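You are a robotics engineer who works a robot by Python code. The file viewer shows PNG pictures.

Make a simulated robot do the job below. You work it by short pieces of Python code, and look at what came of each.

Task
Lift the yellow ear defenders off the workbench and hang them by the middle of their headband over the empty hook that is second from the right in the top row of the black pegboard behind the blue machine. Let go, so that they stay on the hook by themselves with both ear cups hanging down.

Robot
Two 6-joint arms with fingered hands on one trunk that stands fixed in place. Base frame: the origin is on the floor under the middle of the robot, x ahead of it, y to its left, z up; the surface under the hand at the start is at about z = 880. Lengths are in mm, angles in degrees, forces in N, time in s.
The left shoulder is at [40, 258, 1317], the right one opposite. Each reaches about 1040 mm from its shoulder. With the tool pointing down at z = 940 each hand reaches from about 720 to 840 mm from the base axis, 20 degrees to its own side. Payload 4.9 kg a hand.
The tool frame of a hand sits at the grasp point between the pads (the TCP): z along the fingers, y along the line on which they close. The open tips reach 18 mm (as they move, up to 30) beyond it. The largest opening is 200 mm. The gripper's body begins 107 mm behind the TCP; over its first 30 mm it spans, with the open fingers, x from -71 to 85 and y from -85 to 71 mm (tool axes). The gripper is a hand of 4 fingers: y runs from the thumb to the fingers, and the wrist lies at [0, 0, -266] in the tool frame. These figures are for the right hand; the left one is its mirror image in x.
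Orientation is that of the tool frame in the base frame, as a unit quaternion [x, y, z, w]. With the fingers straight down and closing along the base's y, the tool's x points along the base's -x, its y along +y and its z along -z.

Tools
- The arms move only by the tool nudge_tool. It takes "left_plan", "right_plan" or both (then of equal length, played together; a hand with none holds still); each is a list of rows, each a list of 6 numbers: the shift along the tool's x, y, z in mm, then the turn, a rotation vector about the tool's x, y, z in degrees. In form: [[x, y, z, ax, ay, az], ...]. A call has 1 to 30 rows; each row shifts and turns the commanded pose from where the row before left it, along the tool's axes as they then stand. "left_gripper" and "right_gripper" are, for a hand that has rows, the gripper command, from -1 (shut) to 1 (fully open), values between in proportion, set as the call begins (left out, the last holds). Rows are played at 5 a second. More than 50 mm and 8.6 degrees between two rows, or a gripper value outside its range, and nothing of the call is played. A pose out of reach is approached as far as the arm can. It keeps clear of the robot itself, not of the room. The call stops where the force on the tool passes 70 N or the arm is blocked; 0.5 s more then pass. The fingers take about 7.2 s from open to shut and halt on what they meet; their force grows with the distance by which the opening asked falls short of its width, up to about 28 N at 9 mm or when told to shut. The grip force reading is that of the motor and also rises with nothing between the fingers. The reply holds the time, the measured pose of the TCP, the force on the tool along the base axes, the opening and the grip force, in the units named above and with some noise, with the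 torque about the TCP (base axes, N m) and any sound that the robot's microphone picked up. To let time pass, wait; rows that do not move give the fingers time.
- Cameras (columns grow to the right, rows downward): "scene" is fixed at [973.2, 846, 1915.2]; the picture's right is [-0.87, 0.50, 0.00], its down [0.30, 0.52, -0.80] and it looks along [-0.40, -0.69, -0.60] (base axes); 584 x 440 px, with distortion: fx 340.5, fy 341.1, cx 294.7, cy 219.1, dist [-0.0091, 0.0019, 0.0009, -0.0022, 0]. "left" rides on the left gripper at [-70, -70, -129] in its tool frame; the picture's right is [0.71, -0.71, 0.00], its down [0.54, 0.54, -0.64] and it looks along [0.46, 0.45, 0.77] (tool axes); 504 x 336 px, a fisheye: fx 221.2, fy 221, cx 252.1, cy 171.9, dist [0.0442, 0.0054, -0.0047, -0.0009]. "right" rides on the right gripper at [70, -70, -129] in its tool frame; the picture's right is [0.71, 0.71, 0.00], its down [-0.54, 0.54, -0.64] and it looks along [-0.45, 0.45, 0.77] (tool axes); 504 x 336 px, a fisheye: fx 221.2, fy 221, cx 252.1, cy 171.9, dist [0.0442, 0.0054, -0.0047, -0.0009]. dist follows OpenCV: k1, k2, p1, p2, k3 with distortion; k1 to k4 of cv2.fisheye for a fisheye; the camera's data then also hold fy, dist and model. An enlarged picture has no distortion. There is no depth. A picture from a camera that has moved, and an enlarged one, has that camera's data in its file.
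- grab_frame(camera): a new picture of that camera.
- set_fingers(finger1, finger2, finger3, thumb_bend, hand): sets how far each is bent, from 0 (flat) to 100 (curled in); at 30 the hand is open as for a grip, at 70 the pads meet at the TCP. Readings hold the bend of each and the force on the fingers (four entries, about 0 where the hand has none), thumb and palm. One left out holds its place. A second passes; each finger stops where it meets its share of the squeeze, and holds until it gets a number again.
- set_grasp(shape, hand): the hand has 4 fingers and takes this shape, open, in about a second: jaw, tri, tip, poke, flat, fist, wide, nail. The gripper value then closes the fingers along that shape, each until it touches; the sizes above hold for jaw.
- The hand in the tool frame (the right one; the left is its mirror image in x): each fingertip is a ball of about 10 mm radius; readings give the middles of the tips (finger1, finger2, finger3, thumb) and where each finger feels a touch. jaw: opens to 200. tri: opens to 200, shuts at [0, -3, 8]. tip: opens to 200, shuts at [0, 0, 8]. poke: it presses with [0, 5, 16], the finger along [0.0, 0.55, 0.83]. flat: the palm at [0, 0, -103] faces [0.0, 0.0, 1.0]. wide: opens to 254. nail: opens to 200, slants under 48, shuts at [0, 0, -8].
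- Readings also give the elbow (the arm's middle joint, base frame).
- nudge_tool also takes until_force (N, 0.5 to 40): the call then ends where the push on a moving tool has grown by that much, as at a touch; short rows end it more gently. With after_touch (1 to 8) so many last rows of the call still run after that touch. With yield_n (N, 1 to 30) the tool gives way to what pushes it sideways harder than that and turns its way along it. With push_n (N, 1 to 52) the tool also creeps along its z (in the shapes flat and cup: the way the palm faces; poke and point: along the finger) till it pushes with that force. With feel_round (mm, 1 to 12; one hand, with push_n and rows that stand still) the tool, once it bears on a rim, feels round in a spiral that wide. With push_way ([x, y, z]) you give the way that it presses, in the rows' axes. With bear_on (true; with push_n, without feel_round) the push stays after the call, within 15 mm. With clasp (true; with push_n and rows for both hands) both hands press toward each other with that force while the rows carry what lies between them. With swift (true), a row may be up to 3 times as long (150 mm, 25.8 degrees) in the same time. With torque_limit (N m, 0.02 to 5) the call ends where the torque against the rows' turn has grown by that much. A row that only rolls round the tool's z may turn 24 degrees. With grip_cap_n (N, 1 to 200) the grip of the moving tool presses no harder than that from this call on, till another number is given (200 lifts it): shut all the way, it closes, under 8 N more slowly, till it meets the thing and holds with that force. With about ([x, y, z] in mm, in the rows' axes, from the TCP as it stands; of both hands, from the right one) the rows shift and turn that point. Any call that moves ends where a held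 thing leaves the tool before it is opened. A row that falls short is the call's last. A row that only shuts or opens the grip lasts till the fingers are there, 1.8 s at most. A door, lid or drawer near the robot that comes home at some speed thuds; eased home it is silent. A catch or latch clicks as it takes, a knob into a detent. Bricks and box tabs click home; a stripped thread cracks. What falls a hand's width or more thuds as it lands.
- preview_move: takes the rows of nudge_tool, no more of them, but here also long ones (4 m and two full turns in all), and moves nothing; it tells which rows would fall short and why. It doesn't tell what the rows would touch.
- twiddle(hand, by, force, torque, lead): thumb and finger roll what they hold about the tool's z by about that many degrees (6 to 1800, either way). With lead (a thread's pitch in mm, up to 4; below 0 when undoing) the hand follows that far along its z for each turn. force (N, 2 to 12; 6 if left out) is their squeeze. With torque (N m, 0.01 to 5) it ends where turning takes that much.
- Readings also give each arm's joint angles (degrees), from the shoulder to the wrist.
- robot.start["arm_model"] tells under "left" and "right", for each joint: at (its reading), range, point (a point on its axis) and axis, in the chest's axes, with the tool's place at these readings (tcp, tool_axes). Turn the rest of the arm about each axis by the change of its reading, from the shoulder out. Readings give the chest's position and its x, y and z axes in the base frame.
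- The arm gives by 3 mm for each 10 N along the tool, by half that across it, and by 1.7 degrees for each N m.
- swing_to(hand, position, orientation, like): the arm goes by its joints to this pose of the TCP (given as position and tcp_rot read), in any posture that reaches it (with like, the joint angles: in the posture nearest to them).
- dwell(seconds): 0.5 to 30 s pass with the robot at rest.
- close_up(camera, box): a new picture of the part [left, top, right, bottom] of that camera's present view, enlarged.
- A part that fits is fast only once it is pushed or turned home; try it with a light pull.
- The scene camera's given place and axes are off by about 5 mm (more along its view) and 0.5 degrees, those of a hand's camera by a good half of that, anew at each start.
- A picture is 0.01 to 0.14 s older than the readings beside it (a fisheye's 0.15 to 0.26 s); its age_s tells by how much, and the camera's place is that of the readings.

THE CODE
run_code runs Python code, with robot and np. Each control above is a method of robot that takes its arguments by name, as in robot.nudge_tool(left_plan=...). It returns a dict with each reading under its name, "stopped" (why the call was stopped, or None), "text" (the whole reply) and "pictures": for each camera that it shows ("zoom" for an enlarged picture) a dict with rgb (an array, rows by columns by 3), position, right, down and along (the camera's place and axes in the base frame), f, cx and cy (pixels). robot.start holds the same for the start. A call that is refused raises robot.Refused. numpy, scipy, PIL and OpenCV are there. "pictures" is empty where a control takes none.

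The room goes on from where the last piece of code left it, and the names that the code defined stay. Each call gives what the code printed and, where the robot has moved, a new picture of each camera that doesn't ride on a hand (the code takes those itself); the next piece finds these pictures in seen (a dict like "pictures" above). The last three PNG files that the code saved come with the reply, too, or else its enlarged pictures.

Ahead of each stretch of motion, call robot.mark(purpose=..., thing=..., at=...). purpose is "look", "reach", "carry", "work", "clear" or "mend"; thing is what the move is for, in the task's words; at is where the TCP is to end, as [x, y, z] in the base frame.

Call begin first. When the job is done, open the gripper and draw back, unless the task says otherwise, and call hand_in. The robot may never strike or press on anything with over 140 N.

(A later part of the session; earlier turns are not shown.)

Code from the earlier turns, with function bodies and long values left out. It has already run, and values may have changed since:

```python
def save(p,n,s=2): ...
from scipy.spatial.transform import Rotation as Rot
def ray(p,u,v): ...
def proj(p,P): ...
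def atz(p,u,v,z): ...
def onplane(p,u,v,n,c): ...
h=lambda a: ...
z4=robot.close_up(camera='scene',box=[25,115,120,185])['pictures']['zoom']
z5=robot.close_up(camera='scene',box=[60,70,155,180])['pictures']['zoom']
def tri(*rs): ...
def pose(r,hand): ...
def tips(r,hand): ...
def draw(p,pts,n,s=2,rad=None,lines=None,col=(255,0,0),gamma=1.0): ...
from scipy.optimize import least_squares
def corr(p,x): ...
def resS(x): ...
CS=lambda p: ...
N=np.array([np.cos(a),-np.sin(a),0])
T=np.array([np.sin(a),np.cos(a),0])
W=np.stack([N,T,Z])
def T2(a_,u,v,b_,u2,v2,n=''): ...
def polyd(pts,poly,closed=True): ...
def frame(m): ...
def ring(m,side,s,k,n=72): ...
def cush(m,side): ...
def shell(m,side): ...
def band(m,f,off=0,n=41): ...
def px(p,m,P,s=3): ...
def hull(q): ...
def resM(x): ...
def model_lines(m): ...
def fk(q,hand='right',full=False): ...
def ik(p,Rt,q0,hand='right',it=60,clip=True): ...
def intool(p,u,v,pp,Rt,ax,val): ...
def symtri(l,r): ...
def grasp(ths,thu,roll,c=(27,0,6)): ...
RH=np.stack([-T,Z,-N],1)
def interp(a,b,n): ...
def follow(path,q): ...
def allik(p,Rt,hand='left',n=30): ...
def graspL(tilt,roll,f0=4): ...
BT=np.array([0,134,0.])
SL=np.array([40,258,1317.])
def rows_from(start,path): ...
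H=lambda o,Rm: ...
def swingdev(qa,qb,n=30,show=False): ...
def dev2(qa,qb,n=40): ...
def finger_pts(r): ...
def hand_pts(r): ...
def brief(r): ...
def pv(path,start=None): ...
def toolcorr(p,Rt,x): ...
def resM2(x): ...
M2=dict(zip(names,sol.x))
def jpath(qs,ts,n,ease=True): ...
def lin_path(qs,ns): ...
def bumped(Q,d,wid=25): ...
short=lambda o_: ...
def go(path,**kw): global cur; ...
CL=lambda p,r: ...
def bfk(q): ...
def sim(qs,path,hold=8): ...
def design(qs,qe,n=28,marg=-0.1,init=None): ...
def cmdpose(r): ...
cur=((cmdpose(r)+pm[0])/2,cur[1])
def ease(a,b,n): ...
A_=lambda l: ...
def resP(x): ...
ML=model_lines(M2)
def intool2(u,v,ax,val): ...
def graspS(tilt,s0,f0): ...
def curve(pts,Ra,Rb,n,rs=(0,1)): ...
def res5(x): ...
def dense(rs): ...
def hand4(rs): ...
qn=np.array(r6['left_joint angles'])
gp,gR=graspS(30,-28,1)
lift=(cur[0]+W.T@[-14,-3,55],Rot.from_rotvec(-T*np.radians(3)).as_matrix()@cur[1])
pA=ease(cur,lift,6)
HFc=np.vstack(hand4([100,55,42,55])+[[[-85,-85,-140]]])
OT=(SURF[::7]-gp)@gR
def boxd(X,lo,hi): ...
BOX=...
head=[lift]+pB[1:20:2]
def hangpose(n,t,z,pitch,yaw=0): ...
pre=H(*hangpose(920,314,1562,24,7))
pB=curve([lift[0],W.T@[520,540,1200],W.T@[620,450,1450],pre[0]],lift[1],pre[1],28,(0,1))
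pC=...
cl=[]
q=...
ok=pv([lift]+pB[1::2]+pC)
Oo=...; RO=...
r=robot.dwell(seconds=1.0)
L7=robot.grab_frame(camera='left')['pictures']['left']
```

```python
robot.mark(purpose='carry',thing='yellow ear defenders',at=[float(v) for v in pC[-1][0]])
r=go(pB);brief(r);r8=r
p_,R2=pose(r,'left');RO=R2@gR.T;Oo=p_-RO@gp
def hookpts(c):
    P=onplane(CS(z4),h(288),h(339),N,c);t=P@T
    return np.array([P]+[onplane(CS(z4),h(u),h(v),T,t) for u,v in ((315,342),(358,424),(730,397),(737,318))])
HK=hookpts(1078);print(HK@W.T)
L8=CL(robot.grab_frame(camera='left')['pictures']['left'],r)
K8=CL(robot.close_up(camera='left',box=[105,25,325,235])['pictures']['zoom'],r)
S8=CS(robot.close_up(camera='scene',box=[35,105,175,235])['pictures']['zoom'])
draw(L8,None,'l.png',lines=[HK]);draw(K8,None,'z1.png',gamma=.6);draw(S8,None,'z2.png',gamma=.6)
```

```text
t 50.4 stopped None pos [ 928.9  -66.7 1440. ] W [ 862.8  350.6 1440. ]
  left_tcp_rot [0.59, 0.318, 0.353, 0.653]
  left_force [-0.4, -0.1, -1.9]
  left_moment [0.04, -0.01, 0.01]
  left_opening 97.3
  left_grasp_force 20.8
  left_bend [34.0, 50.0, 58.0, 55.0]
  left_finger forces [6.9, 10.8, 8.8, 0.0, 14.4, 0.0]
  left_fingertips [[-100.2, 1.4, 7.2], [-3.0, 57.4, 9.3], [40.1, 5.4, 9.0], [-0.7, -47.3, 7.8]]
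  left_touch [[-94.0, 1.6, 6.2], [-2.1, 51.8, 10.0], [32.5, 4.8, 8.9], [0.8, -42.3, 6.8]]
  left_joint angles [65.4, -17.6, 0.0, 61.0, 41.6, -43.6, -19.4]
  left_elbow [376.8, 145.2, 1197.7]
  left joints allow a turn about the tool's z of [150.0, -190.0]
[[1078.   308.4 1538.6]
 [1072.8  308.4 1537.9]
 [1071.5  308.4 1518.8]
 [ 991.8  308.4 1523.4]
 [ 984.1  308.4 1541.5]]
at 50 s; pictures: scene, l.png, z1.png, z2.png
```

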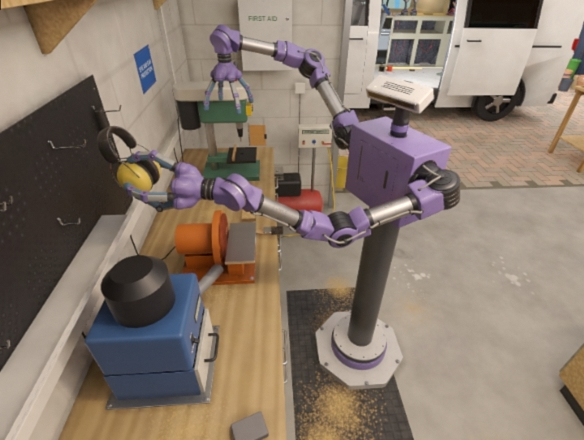

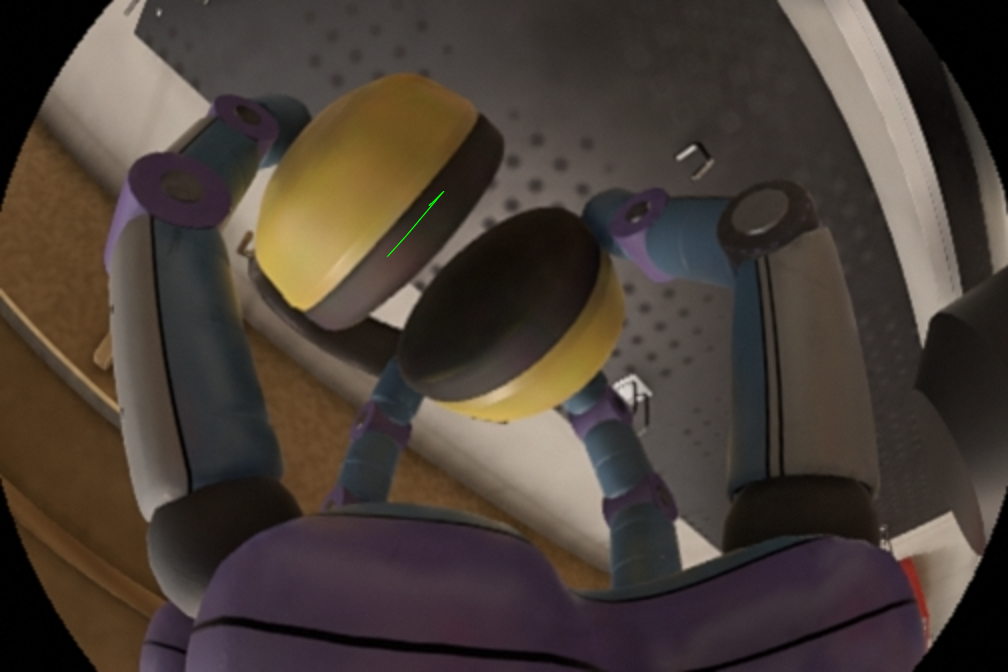

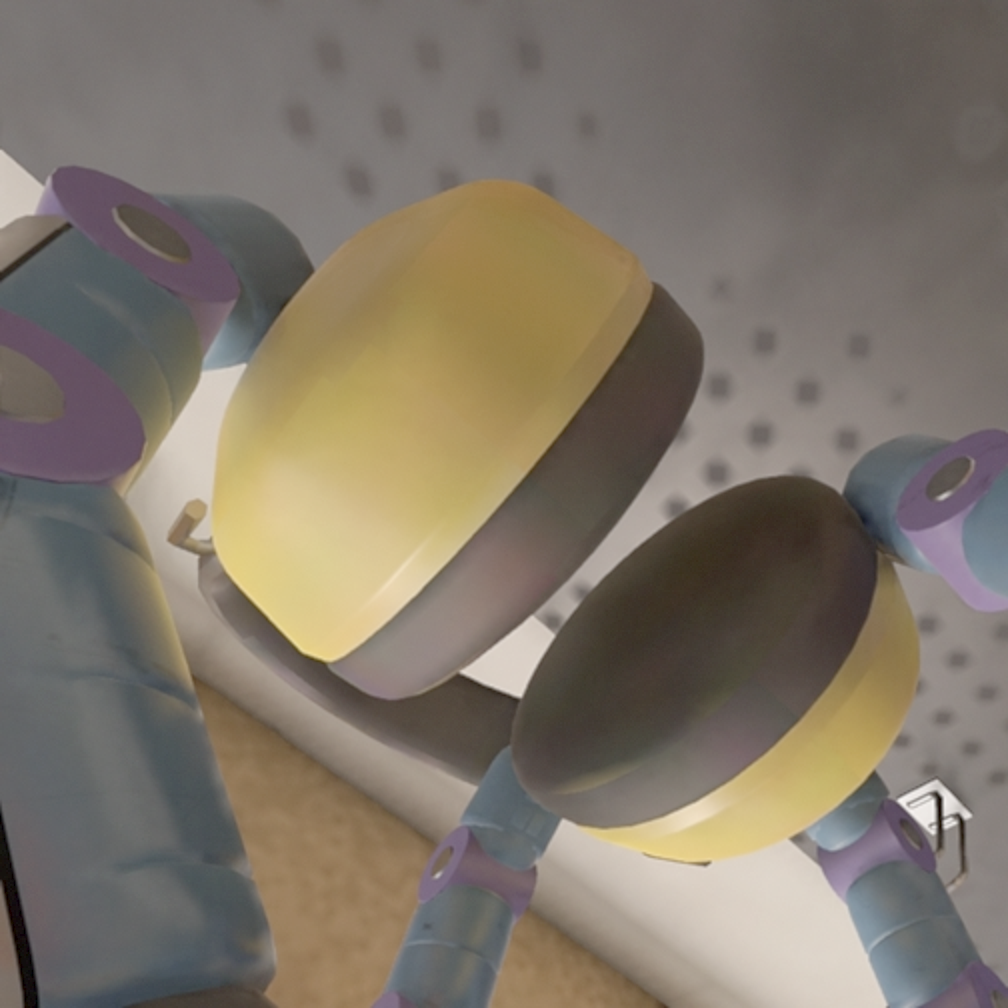

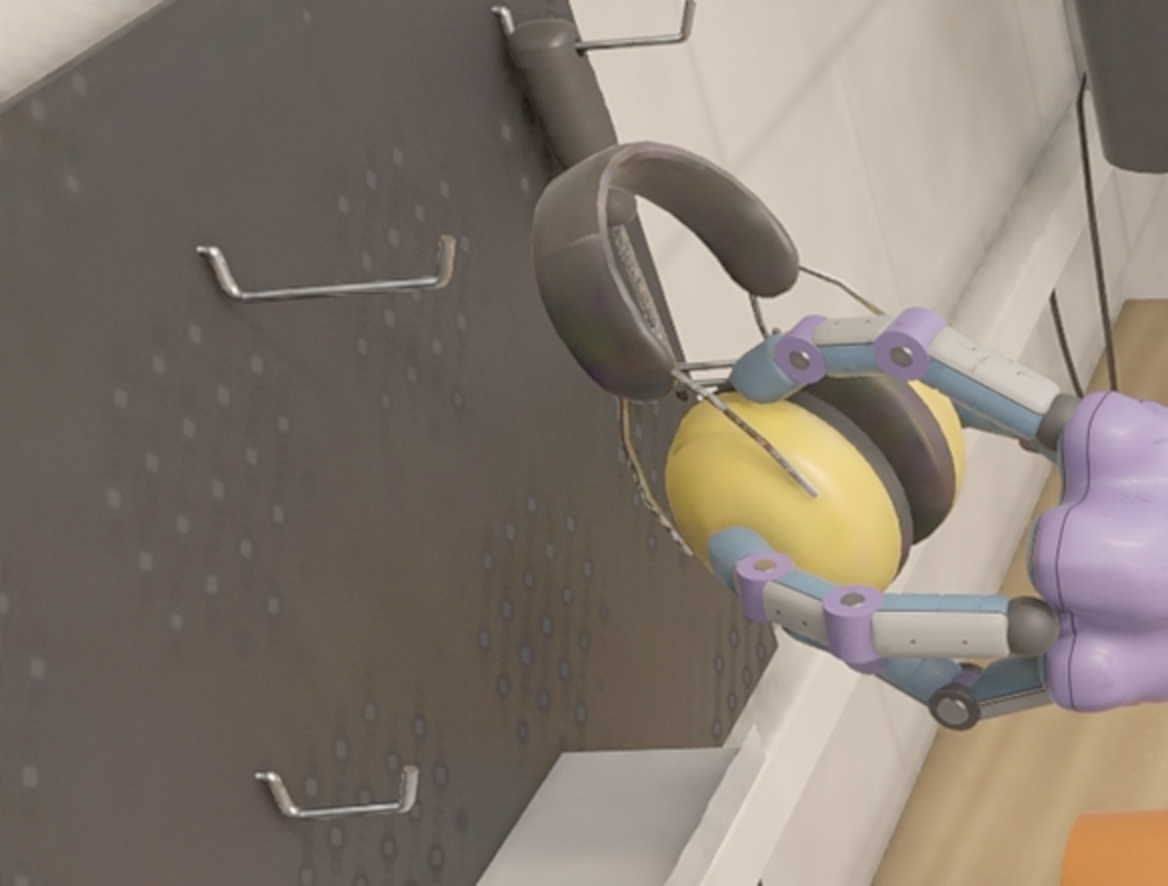

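```python
m1=CL(robot.close_up(camera='left',box=[318,52,378,112])['pictures']['zoom'],r8)
m2=CL(robot.close_up(camera='left',box=[50,0,110,50])['pictures']['zoom'],r8)
C8=dict(Nc=[(655,283),(695,325),(703,360),(680,425),(620,515),(540,605),(460,672),(400,698),(360,690)],Ns=[(630,250),(550,200),(500,180),(450,190),(360,232),(260,345),(220,430),(213,520),(240,590),(295,648)],
        Fc=[(512,745),(530,680),(590,590),(670,520),(740,485),(795,476),(840,495),(530,795)],Fs=[(900,580),(920,660),(905,720),(860,785),(780,842),(710,861),(620,846)])
def ppx(p,o,Rm,P): return (proj(p,o+np.array(P,float)@Rm.T)+.5)*2-.5
def bandsolid(t0,t1): 
    t=np.radians(np.linspace(t0,t1,25));out=[]
    for a_ in np.linspace(0,2*np.pi,12,endpoint=False):
        off=4*np.cos(a_);out.append(np.stack([(M2['ba']+off)*np.sin(t),M2['bu']+(M2['bb']+off)*np.cos(t),16.5*np.sin(a_)+0*t],1))
    return np.vstack(out)
def res8(x):
    o=Oo+x[:3];Rm=RO@Rot.from_rotvec(x[3:6],degrees=True).as_matrix();os_=o+x[6:9]
    r_=[polyd(A_(C8[k]),hull(ppx(K8,o,Rm,np.vstack(P))))/4 for k,P in (('Fc',cush(M2,-1)),('Fs',shell(M2,-1)),('Nc',cush(M2,1)),('Ns',shell(M2,1)))]
    r_.append((ppx(K8,o,Rm,[(56.3,3.2,34.3)])-A_([(196,510)])).ravel()/4)
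    r_.append(polyd(A_([(215,610),(280,675),(370,730),(470,778)]),ppx(K8,o,Rm,band(M2,16)),False)/4)
    r_.append((ppx(S8,os_,Rm,[(-56.3,3.2,34.3),(-56.3,3.2,-34.3),(-52.3,65.8,14.9),(52.3,65.8,14.9)])-A_([(815,494),(690,554),(675,373),(798,266)])).ravel()/2)
    r_.append(polyd(A_([(532,245),(545,190),(585,160),(645,141),(700,160),(750,195),(785,235),(545,310),(575,360)]),hull(ppx(S8,os_,Rm,bandsolid(-108,108))))/3)
    r_.append(x[6:9]/1.5)
    return np.concatenate(r_)
sol=least_squares(res8,np.zeros(9));x8=sol.x;print(x8,sol.fun.std(),sol.fun[-26:])
O8=Oo+x8[:3];RO8=RO@Rot.from_rotvec(x8[3:6],degrees=True).as_matrix();print('band top',W@(O8+RO8@BT),(W@RO8).round(3).tolist())
draw(m1,None,'z1.png',gamma=.7);draw(m2,None,'z2.png',gamma=.7)
draw(S8,tips(r8,'left'),'z3.png',rad=10,gamma=.6,lines=[O8+l@RO8.T for l in ML]+[HK])
```

```text
[-3.1 -2.1  1.4 -1.8  0.  -2.1 -0.5 -0.4  0.4] 0.7997776953830411 [-2.7  1.9 -1.  -0.6  0.6  0.4  1.4  0.1 -2.5  0.6  0.4 -0.5  0.7 -0.3  0.3 -0.1  0.3 -0.7 -0.1 -0.5 -0.6 -0.7 -0.6 -0.3 -0.2  0.3]
band top [ 924.   306.1 1562.6] [[-0.138, 0.43, -0.892], [-0.99, -0.092, 0.109], [-0.035, 0.898, 0.438]]
at 50 s; pictures: z1.png, z2.png, z3.png
```

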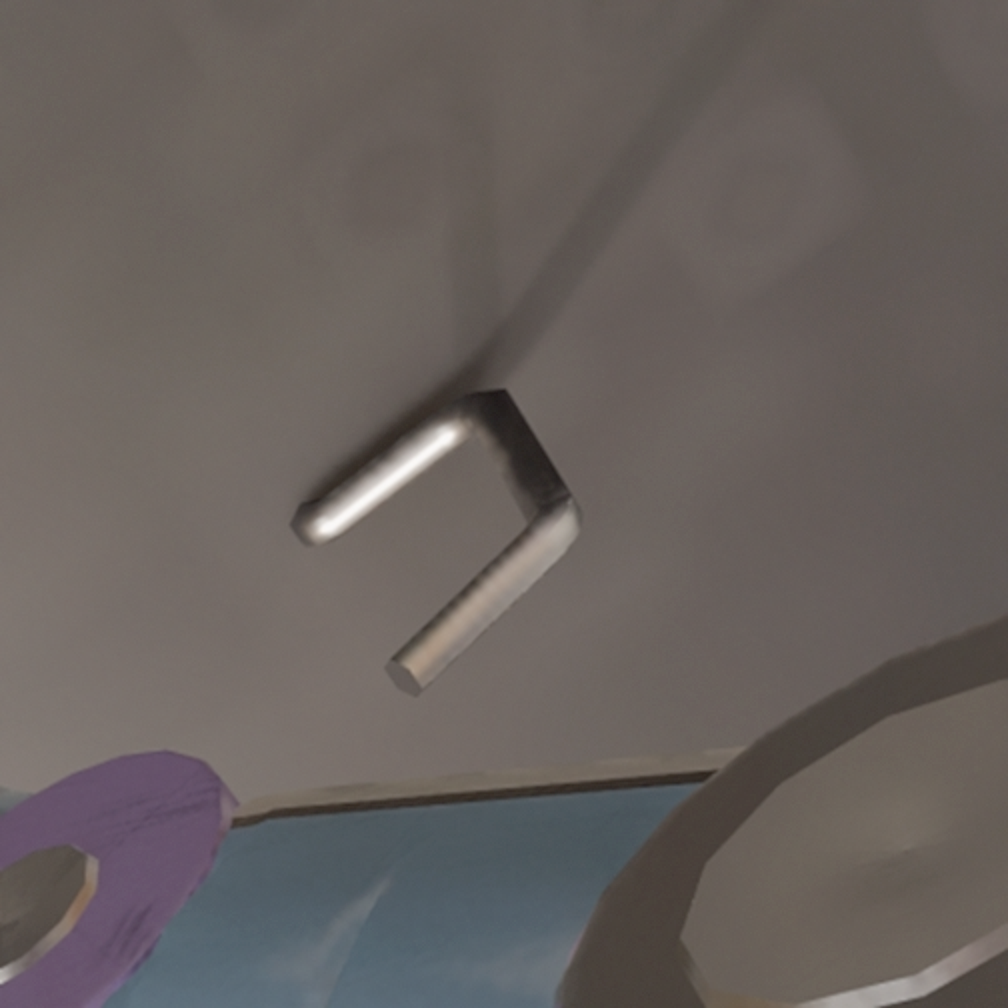

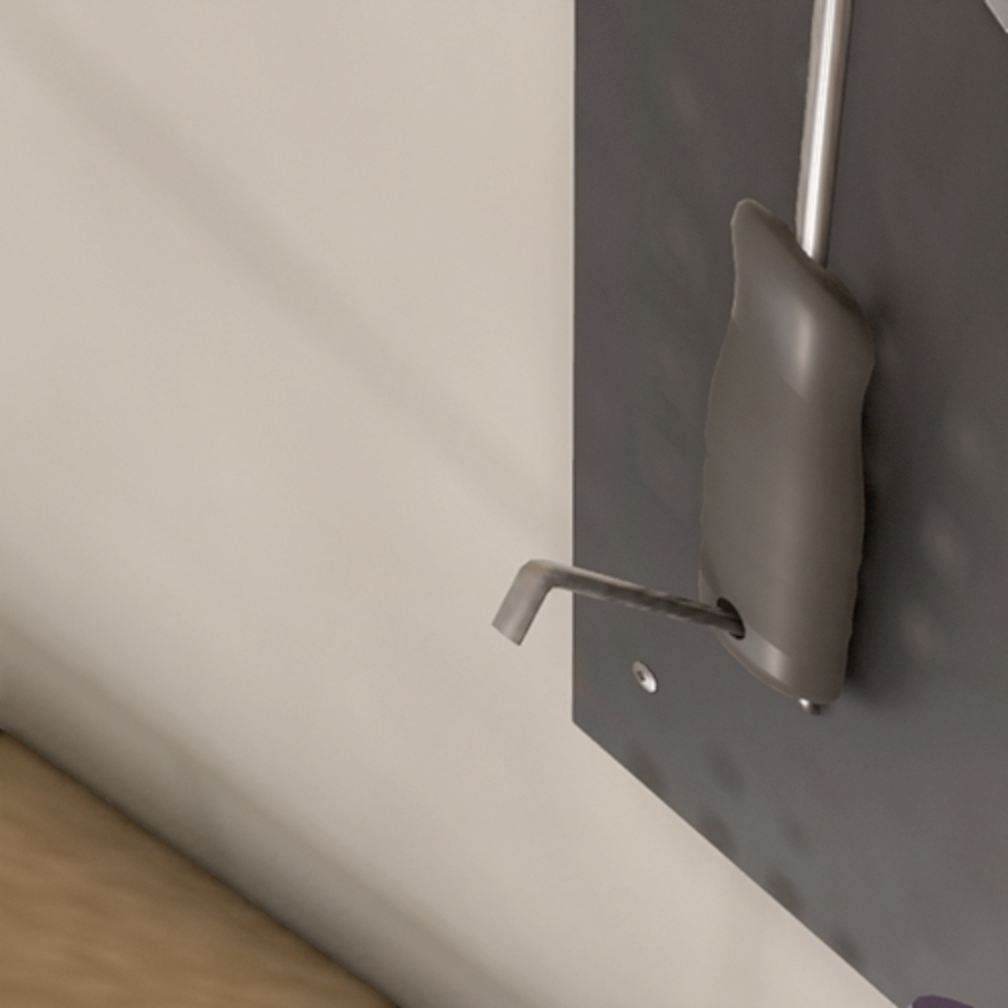

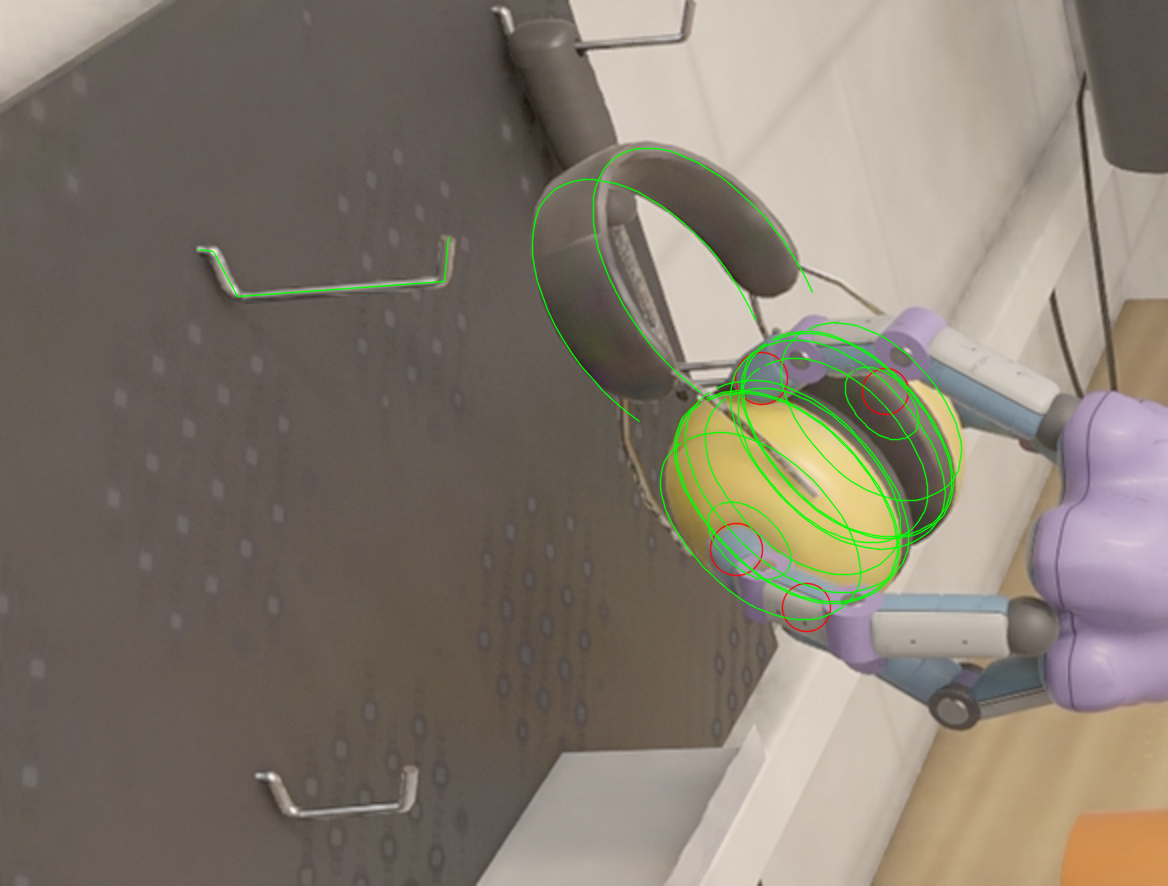

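```python
def T3(a_,uv,b_,uv2,n):
    P,e=tri(ray(a_,h(uv[0]),h(uv[1])),ray(b_,h(uv2[0]),h(uv2[1])));print(n,W@P,e);return P
T3(S8,(410,769),m1,(403,678),'low tip');T3(S8,(407,806),m1,(560,518),'low bend');T3(S8,(294,813),m1,(480,413),'low b2');T3(S8,(272,777),m1,(314,528),'low b1')
T3(CS(z5),(467,38),m2,(573,721),'corner');T3(CS(z5),(478,151),m2,(645,677),'screw');T3(CS(z5),(690,283),m2,(506,635),'h1 tip');T3(CS(z5),(469,294),m2,(810,705),'h1 b1')
print(HK@W.T)
p8,R8=pose(r8,'left');print(p8-cur[0],Rot.from_matrix(R8@cur[1].T).as_rotvec(degrees=True))
gp=RO8.T@(p8-O8);gR=RO8.T@R8
for n_,z_ in ((1008,1531),(1013,1531),(1018,1531)):
    print(n_,z_,[(pt,round(float(np.linalg.norm((lambda g:g[0]-266*g[1][:,2])(H(*hangpose(n_,308,z_,pt)))-SL)),1)) for pt in (20,22,24,26,28)])
```

```text
low tip [1020.4  408.7 1360.9] [0.3, 0.3]
low bend [1028.4  408.1 1342.5] [0.5, 0.5]
low b2 [1072.3  409.  1341.3] [0.3, 0.3]
low b1 [1073.9  408.6 1359.8] [0.9, 0.9]
corner [1079.3  -50.4 1617.1] [0.9, 0.9]
screw [1078.4  -26.2 1578.4] [0.9, 0.9]
h1 tip [ 985.9   27.7 1540.1] [0.9, 0.9]
h1 b1 [1074.9   28.6 1536.5] [1.5, 1.5]
[[1078.   308.4 1538.6]
 [1072.8  308.4 1537.9]
 [1071.5  308.4 1518.8]
 [ 991.8  308.4 1523.4]
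 [ 984.1  308.4 1541.5]]
[ 2.6 -0.1  1.4] [ 0.1  0.1 -0.1]
1008 1531 [(20, 777.6), (22, 771.9), (24, 766.8), (26, 762.2), (28, 758.3)]
1013 1531 [(20, 782.6), (22, 776.9), (24, 771.7), (26, 767.2), (28, 763.2)]
1018 1531 [(20, 787.5), (22, 781.8), (24, 776.7), (26, 772.1), (28, 768.1)]
at 50 s; pictures: none, as the robot has not moved
```

```python
HK=hookpts(1079);print(HK@W.T)
cur=(cur[0]+.6*(p8-cur[0]),cur[1])
end=H(*hangpose(1014,307,1536,25))
bt_tool=gR.T@(BT-gp)
b0=cur[0]+cur[1]@bt_tool
pb=curve([b0,W.T@[985,307,1563],W.T@[1011,307,1560],W.T@[1014,307,1536]],cur[1],end[1],14,(0,.9))
pD=[(b-R2@bt_tool,R2) for b,R2 in pb]
HKD=np.vstack([np.linspace(a_,b_,20) for a_,b_ in zip(HK[:-1],HK[1:])]);BS=(bandsolid(-30,30)-gp)@gR
q=np.array(r8['left_joint angles'])
for p_,R2 in pD:
    q,e=ik(p_,R2,q,'left',clip=False);print(W@(p_+R2@bt_tool),q,round(e,1),(np.linalg.norm((p_+BS@R2.T)[:,None]-HKD,axis=2).min()-2.3).round(1))
ok=pv(pD);print(ok)
if ok.startswith('every'):
    robot.mark(purpose='carry',thing='yellow ear defenders',at=[float(v) for v in end[0]-[0,0,8]])
    r=go(pD+[pD[-1]]*2);brief(r);r9=r
    p_,R2=pose(r,'left');RO=R2@gR.T;Oo=p_-RO@gp;print('band top',W@(Oo+RO@BT))
    S9=CS(robot.close_up(camera='scene',box=[35,115,145,205])['pictures']['zoom'])
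    K9=CL(robot.close_up(camera='left',box=[140,110,240,210])['pictures']['zoom'],r)
    draw(S9,None,'z1.png',gamma=.6,lines=[Oo+l@RO.T for l in ML[-2:]]);draw(K9,None,'z2.png',gamma=.6,lines=[HK])
```

```text
[[1079.   306.9 1538. ]
 [1073.8  306.9 1537.2]
 [1072.4  306.9 1518.1]
 [ 992.7  306.9 1522.7]
 [ 984.9  306.9 1540.9]]
[ 929.6  306.  1562.4] [ 66.2 -17.8   0.   59.1  40.8 -41.8 -19.7] 0.0 39.9
[ 938.8  306.2 1562.4] [ 67.6 -17.9   0.   56.3  40.3 -39.7 -20.4] 0.0 31.9
[ 949.4  306.3 1562.3] [ 69.3 -18.1   0.   52.7  39.6 -37.  -21.2] 0.0 23.4
[ 960.6  306.5 1562. ] [ 71.3 -18.2   0.   48.7  38.9 -34.  -22.1] 0.0 16.5
[ 971.6  306.7 1561.3] [ 73.4 -18.5   0.   44.3  38.3 -30.7 -23.1] 0.0 13.3
[ 981.7  306.8 1560.1] [ 75.6 -18.7   0.   39.8  37.8 -27.3 -24.2] 0.0 14.0
[ 990.6  306.9 1558.4] [ 77.7 -18.9   0.   35.4  37.3 -24.  -25.3] 0.0 15.6
[ 998.   306.9 1556.1] [ 79.7 -19.2   0.   31.2  37.  -20.7 -26.4] 0.0 17.2
[1003.7  307.  1553.1] [ 81.4 -19.4   0.   27.5  36.7 -17.7 -27.3] 0.0 17.1
[1008.   307.  1549.6] [ 82.7 -19.7   0.   24.5  36.3 -15.1 -28. ] 0.0 17.1
[1010.8  307.  1545.8] [ 83.5 -20.    0.   22.3  35.4 -13.1 -28. ] 0.0 16.1
[1012.6  307.  1542. ] [ 83.9 -20.2   0.   21.   34.4 -11.6 -27.7] 0.0 14.2
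[1013.6  307.  1538.6] [ 84.2 -20.2   0.   20.   36.6 -10.9 -30.2] 0.0 10.9
[1014.  307. 1536.] [ 84.2 -20.2   0.   19.6  37.9 -10.5 -31.7] 0.0 8.3
every row is in reach
t 53.7 stopped None pos [1000.9 -117.1 1409.3] W [ 949.6  337.2 1409.3]
  left_tcp_rot [0.555, 0.368, 0.39, 0.637]
  left_force [-0.1, -0.3, -3.8]
  left_mean force [0.14, -0.22, -1.65]
  left_moment [0.09, 0.01, 0.01]
  left_opening 97.3
  left_grasp_force 20.4
  left_bend [34.0, 50.0, 58.0, 55.0]
  left_finger forces [6.8, 10.7, 8.9, 0.1, 14.5, 0.0]
  left_fingertips [[-100.2, 1.4, 7.2], [-3.0, 57.4, 9.3], [40.1, 5.4, 9.0], [-0.7, -47.3, 7.8]]
  left_touch [[-94.2, 2.0, 7.0], [-2.3, 51.6, 9.9], [32.2, 4.3, 8.9], [0.0, -42.1, 8.1]]
  left_joint angles [83.7, -20.3, 0.0, 20.4, 35.3, -10.9, -29.3]
  left_elbow [389.9, 127.5, 1310.3]
  left joints allow a turn about the tool's z of [140.0, -200.0]
band top [1014.9  306.3 1534. ]
at 54 s; pictures: scene, z1.png, z2.png
```

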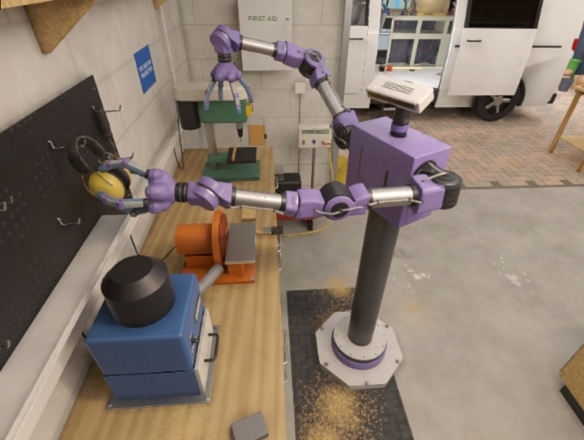

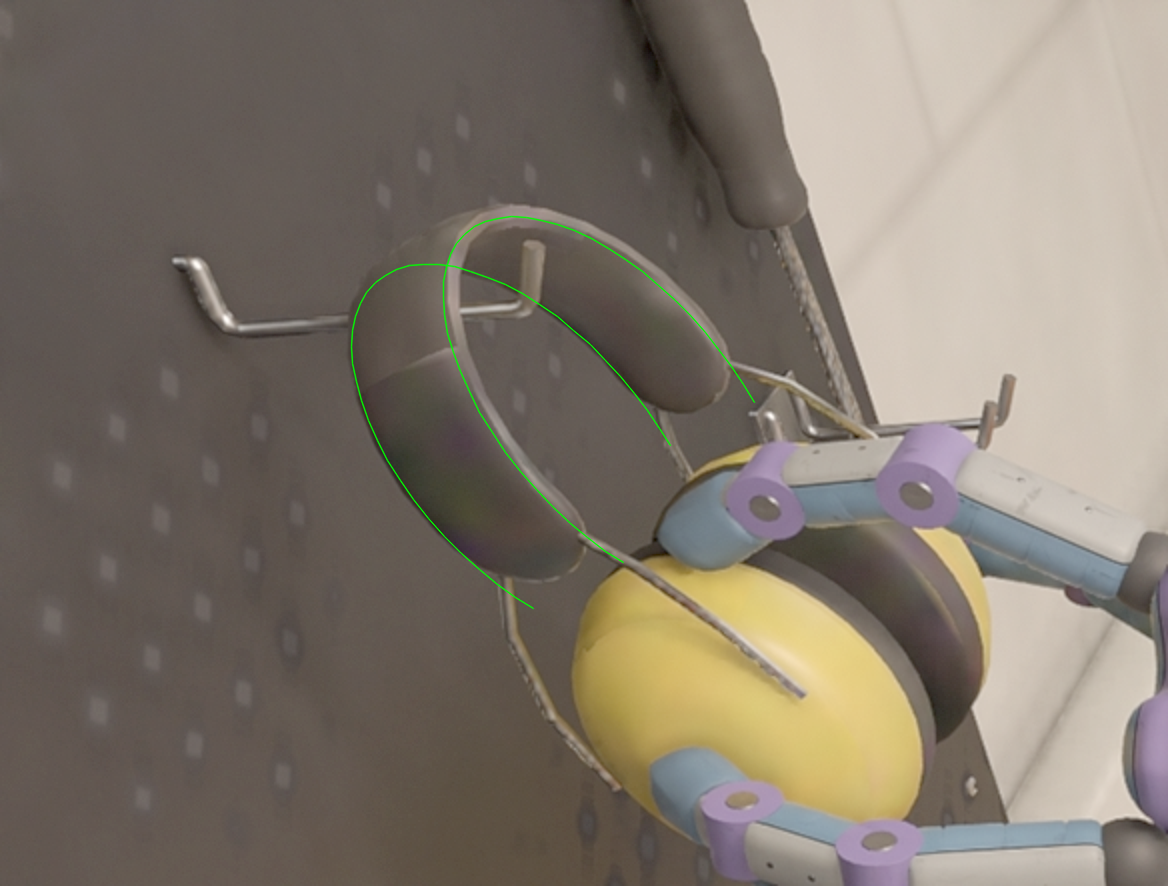

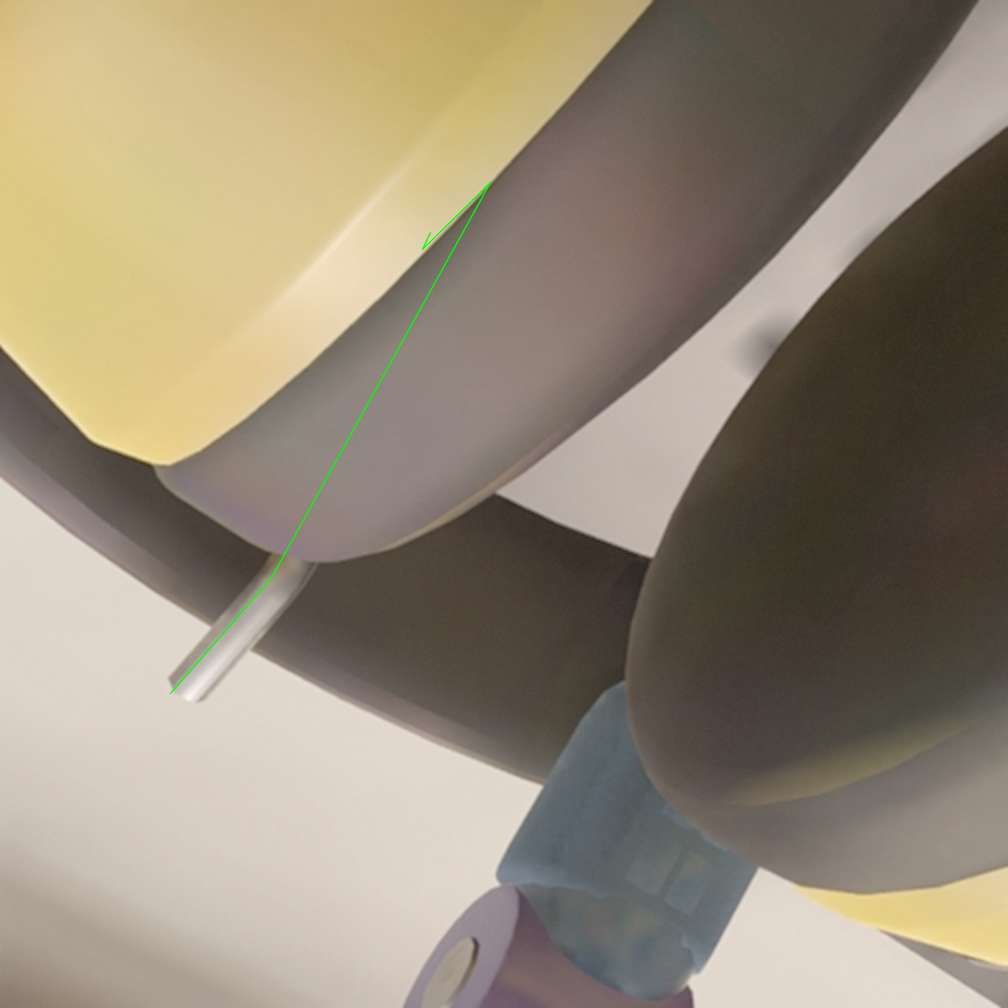

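```python
print(W@tri(ray(S9,h(533),h(244)),ray(K9,h(184),h(692)))[0])
p9,R9=pose(r9,'left');cur=(cur[0]+.6*(p9-cur[0]),cur[1])
end=H(*hangpose(1011.5,307.5,1529,23.2));pE=ease(cur,end,4)
print([ik(*p_,np.array(r9['left_joint angles']),'left')[0] for p_ in pE]);ok=pv(pE);print(ok)
if ok.startswith('every'):
    robot.mark(purpose='carry',thing='yellow ear defenders',at=[float(v) for v in end[0]])
    r=go(pE+[end]*3);p_,R2=pose(r,'left');print(r['stopped'],'band top',W@(p_+R2@bt_tool),r['left_mean force'],r['left_moment'],r['left_finger forces'])
    robot.mark(purpose='clear',thing='yellow ear defenders',at=[float(v) for v in end[0]])
    r=robot.set_fingers(hand='left',finger2=43,thumb_bend=44);brief(r);r10=r
    p_,R2=pose(r,'left');RO=R2@gR.T;Oo=p_-RO@gp
    S9=CS(robot.close_up(camera='scene',box=[35,115,145,205])['pictures']['zoom'])
    K9=CL(robot.close_up(camera='left',box=[105,25,325,235])['pictures']['zoom'],r)
    draw(S9,None,'z1.png',gamma=.6,lines=[Oo+l@RO.T for l in ML[-2:]]);draw(K9,None,'z2.png',gamma=.6,lines=[HK])
```

```text
[ 985.3  307.8 1540.8]
[array([ 84. , -20.2,   0. ,  19.3,  40.6,  -9.8, -34.8]), array([ 84. , -20.2,   0. ,  18.5,  46.8,  -8.7, -41.6]), array([ 84.2, -20.2,   0. ,  17.6,  55.5,  -7.6, -50.8]), array([ 84.3, -20.1,   0. ,  16.9,  62. ,  -7.1, -57.5])]
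every row is in reach
None band top [1011.   307.6 1529.7] [-0.17, -0.47, -0.27] [0.0, -0.08, -0.01] [6.7, 11.3, 8.9, 0.0, 14.0, 0.0]
t 56.3 stopped None pos [1002.4 -115.  1402.6] W [ 950.1  339.7 1402.6]
  left_tcp_rot [0.545, 0.362, 0.396, 0.644]
  left_force [1.2, -0.1, 1.0]
  left_mean force [1.0, -1.1, 1.59]
  left_moment [-0.11, 0.01, 0.07]
  left_opening 113.8
  left_grasp_force 8.3
  left_bend [33.0, 43.0, 59.0, 43.0]
  left_finger forces [7.9, 0.0, 8.6, 0.0, 0.0, 0.0]
  left_fingertips [[-101.6, 2.3, 5.6], [-3.0, 76.6, 10.2], [37.9, -0.3, 9.4], [0.2, -77.1, 8.2]]
  left_touch [[-94.8, 2.0, 6.2], None, [31.1, -0.2, 9.1], None]
  left_joint angles [83.8, -20.2, 0.0, 18.2, 51.7, -7.5, -47.2]
  left_elbow [391.3, 130.3, 1310.0]
at 56 s; pictures: scene, z1.png, z2.png
```

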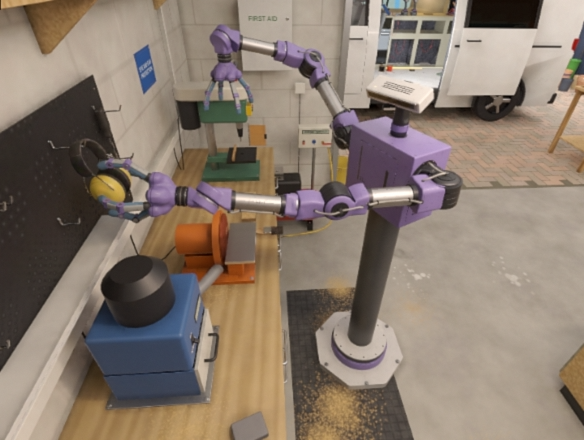

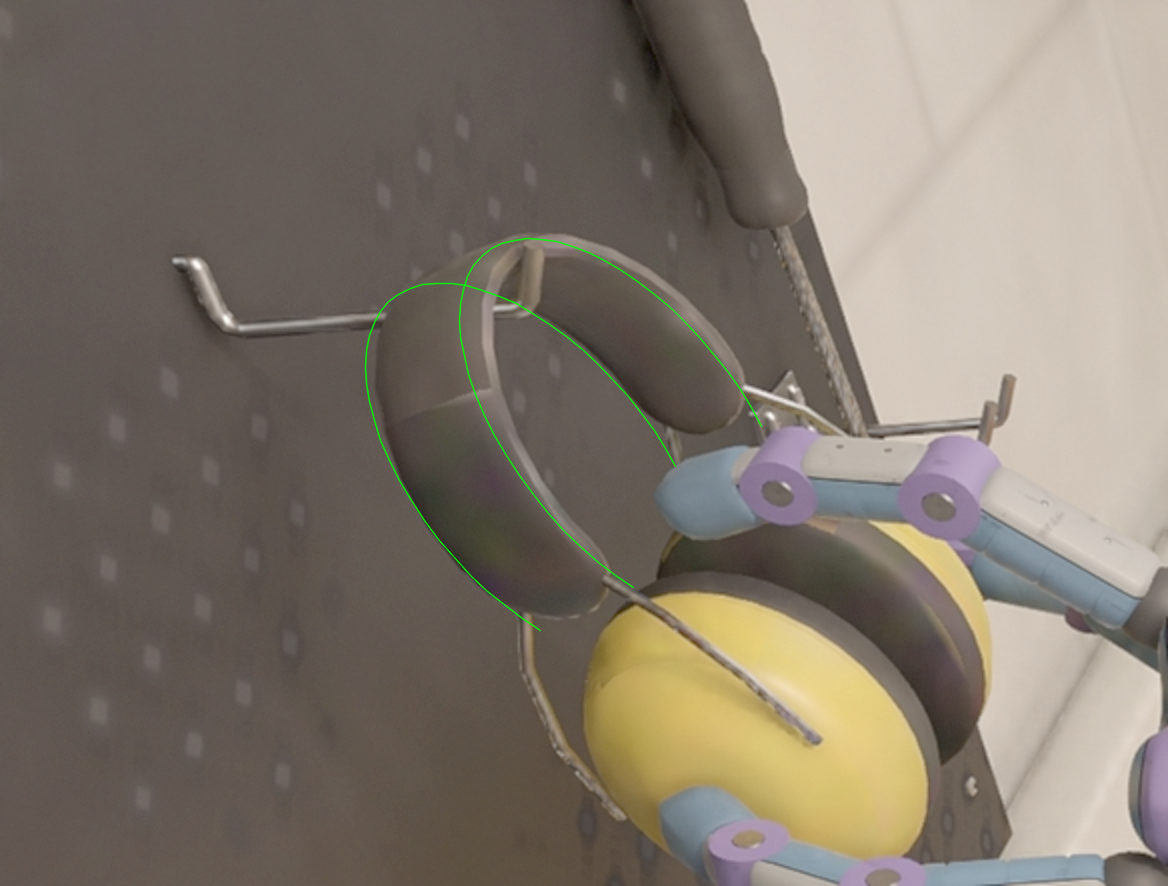

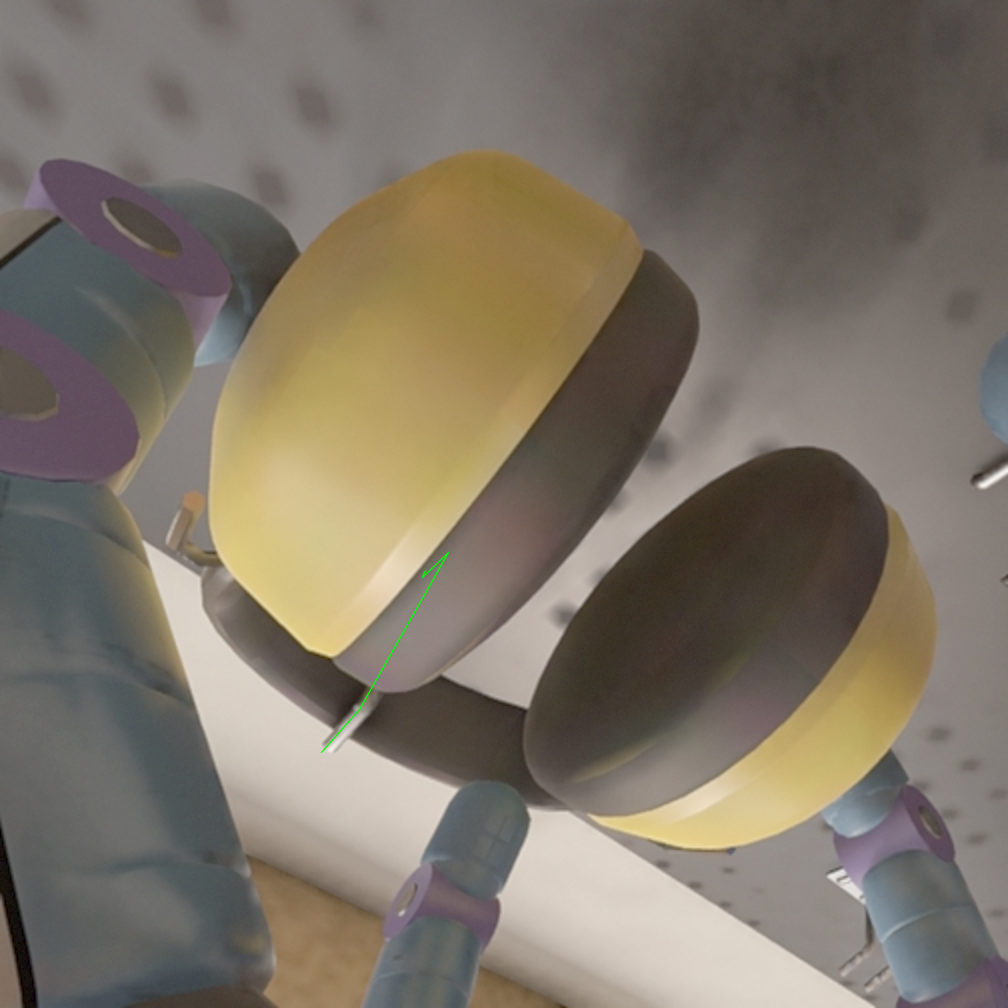

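```python
C8=dict(Nc=[(650,251),(690,292),(699,325),(675,395),(620,490),(540,590),(460,662),(400,692),(360,681)],Ns=[(625,220),(545,172),(485,150),(440,162),(345,208),(255,315),(218,410),(210,520),(240,590),(300,648)],
        Fc=[(523,738),(540,665),(600,570),(680,497),(750,457),(805,447),(850,463),(545,790)],Fs=[(912,535),(937,625),(922,690),(875,762),(795,825),(720,849),(630,836)])
def res9(x):
    o=Oo+x[:3];Rm=RO@Rot.from_rotvec(x[3:6],degrees=True).as_matrix();os_=o+x[6:9]
    r_=[polyd(A_(C8[k]),hull(ppx(K9,o,Rm,np.vstack(P))))/4 for k,P in (('Fc',cush(M2,-1)),('Fs',shell(M2,-1)),('Nc',cush(M2,1)),('Ns',shell(M2,1)))]
    r_.append((ppx(K9,o,Rm,[(56.3,3.2,34.3)])-A_([(192,501)])).ravel()/4)
    r_.append(polyd(A_([(215,625),(280,690),(380,752),(450,783)]),ppx(K9,o,Rm,band(M2,16)),False)/4)
    r_.append((ppx(S9,os_,Rm,[(-56.3,3.2,34.3),(-56.3,3.2,-34.3),(-52.3,65.8,14.9),(52.3,65.8,14.9)])-A_([(819,741),(622,819),(606,578),(744,386)])).ravel()/2.5)
    r_.append(polyd(A_([(378,370),(390,305),(440,268),(540,234),(620,256),(690,305),(735,365),(400,470),(450,555)]),hull(ppx(S9,os_,Rm,bandsolid(-108,108))))/4)
    r_.append(x[6:9]/1.5)
    return np.concatenate(r_)
sol=least_squares(res9,np.zeros(9));x9=sol.x;print(x9,sol.fun.std())
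O9=Oo+x9[:3];RO9=RO@Rot.from_rotvec(x9[3:6],degrees=True).as_matrix();print('band top',W@(O9+RO9@BT),'cups',W@O9,(W@RO9).round(3).tolist());print('hook in object frame',(HK-O9)@RO9)
back=(cur[0]+W.T@[-190,75,0],Rot.from_euler('z',-8,degrees=True).as_matrix()@cur[1])
pF=curve([cur[0],cur[0]+W.T@[-90,0,0],back[0]],cur[1],back[1],14,(0,.5))
q=np.array(r10['left_joint angles'])
for p_,R2 in pF: q,e=ik(p_,R2,q,'left');print(W@p_,q)
print(pv(pF))
```

```text
[-0.  -1.6 -3.4  2.6 -1.5  2.5 -0.7 -0.7  1.6] 0.9560099197278258
band top [1006.8  313.2 1527.9] cups [ 958.8  307.1 1402.9] [[-0.002, 0.358, -0.934], [-0.999, 0.046, 0.02], [0.05, 0.933, 0.358]]
hook in object frame [[  6.6 169.  -63.9]
 [  6.6 166.4 -59.3]
 [  5.7 148.1 -64.9]
 [  6.  123.8  11.2]
 [  7.  138.   24.9]]
[ 944.2  338.9 1402.1] [ 79.3 -20.2   0.   26.1  42.5 -11.5 -37. ]
[ 934.5  339.4 1402.1] [ 75.2 -20.2   0.   33.7  37.8 -16.2 -30.8]
[ 922.5  340.6 1402.1] [ 71.5 -20.    0.   40.6  37.2 -20.8 -28.4]
[ 908.4  342.9 1402.1] [ 68.1 -19.7   0.   47.   38.3 -25.4 -27.2]
[ 892.7  346.4 1402.1] [ 65.1 -19.1   0.   52.9  40.5 -30.  -26.6]
[ 875.9  351.2 1402.1] [ 62.4 -18.3   0.   58.3  43.2 -34.5 -26.1]
[ 858.4  357.5 1402.1] [ 60.1 -17.3   0.   63.   46.2 -38.8 -25.6]
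[ 840.7  365.1 1402.1] [ 57.6 -16.7   0.   68.   46.2 -41.8 -23.4]
[ 823.4  373.7 1402.1] [ 55.5 -15.8   0.   72.4  46.7 -44.7 -21.5]
[ 807.   382.9 1402.1] [ 53.7 -14.8   0.   76.2  47.6 -47.2 -19.8]
[ 792.   392.1 1402.1] [ 52.2 -13.6   0.   79.3  48.6 -49.3 -18.4]
[ 778.9  400.8 1402.1] [ 51.1 -12.4   0.   81.9  49.8 -51.  -17.2]
[ 768.3  408.3 1402.1] [ 50.2 -11.3   0.   83.8  50.8 -52.2 -16.3]
[ 760.9  413.8 1402.1] [ 49.7 -10.4   0.   85.1  51.6 -53.1 -15.6]
every row is in reach
at 56 s; pictures: scene
```

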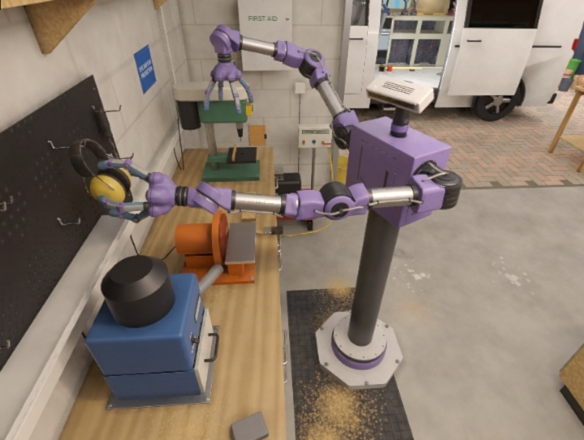

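```python
robot.mark(purpose='clear',thing='yellow ear defenders',at=[float(v) for v in back[0]])
other=lambda r:[l for l in r['text'].split('\n') if not l.startswith(('left','right_','chest'))]
r=robot.set_fingers(hand='left',finger1=30,finger3=50);print(other(r),r['left_finger forces'],r['left_fingertips'],r['left_mean force'])
Sa=robot.close_up(camera='scene',box=[35,115,165,230])['pictures']['zoom'];draw(Sa,None,'z1.png',gamma=.6)
if max(r['left_finger forces'])<1:
    r=go(pF,left_gripper=1);print(other(r));brief(r);r11=r
    Sb=CS(robot.close_up(camera='scene',box=[35,115,165,230])['pictures']['zoom']);draw(Sb,None,'z2.png',gamma=.6)
    Lb=CL(robot.grab_frame(camera='left')['pictures']['left'],r);draw(Lb,None,'l.png',gamma=.7)
```

```text
['time_s: 57.5'] [0.0, 0.0, 0.0, 0.0, 0.0, 0.1] [[-109.2, 0.0, 7.4], [-1.2, 76.9, 9.1], [59.7, 0.5, 8.0], [0.2, -75.7, 7.9]] [0.13, 0.12, 0.19]
['time_s: 61.4']
t 61.4 stopped None pos [ 864.7   35.8 1402.3] W [ 759.9  414.2 1402.3]
  left_tcp_rot [0.568, 0.321, 0.347, 0.673]
  left_force [-0.4, -0.7, -0.3]
  left_moment [-0.03, 0.0, 0.02]
  left_opening 199.6
  left_grasp_force 0.0
  left_bend [30.0, 30.0, 30.0, 30.0]
  left_finger forces [0.0, 0.1, 0.1, 0.0, 0.0, 0.0]
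  left_fingertips [[-110.6, -0.2, 8.3], [0.5, 110.5, 8.3], [109.9, -0.1, 8.3], [0.0, -109.7, 7.7]]
  left_joint angles [49.7, -10.4, 0.0, 85.4, 51.5, -53.6, -15.0]
  left_elbow [341.9, 192.7, 1103.4]
  left joints allow a turn about the tool's z of [150.0, -180.0]
at 61 s; pictures: scene, z1.png, z2.png, l.png
```

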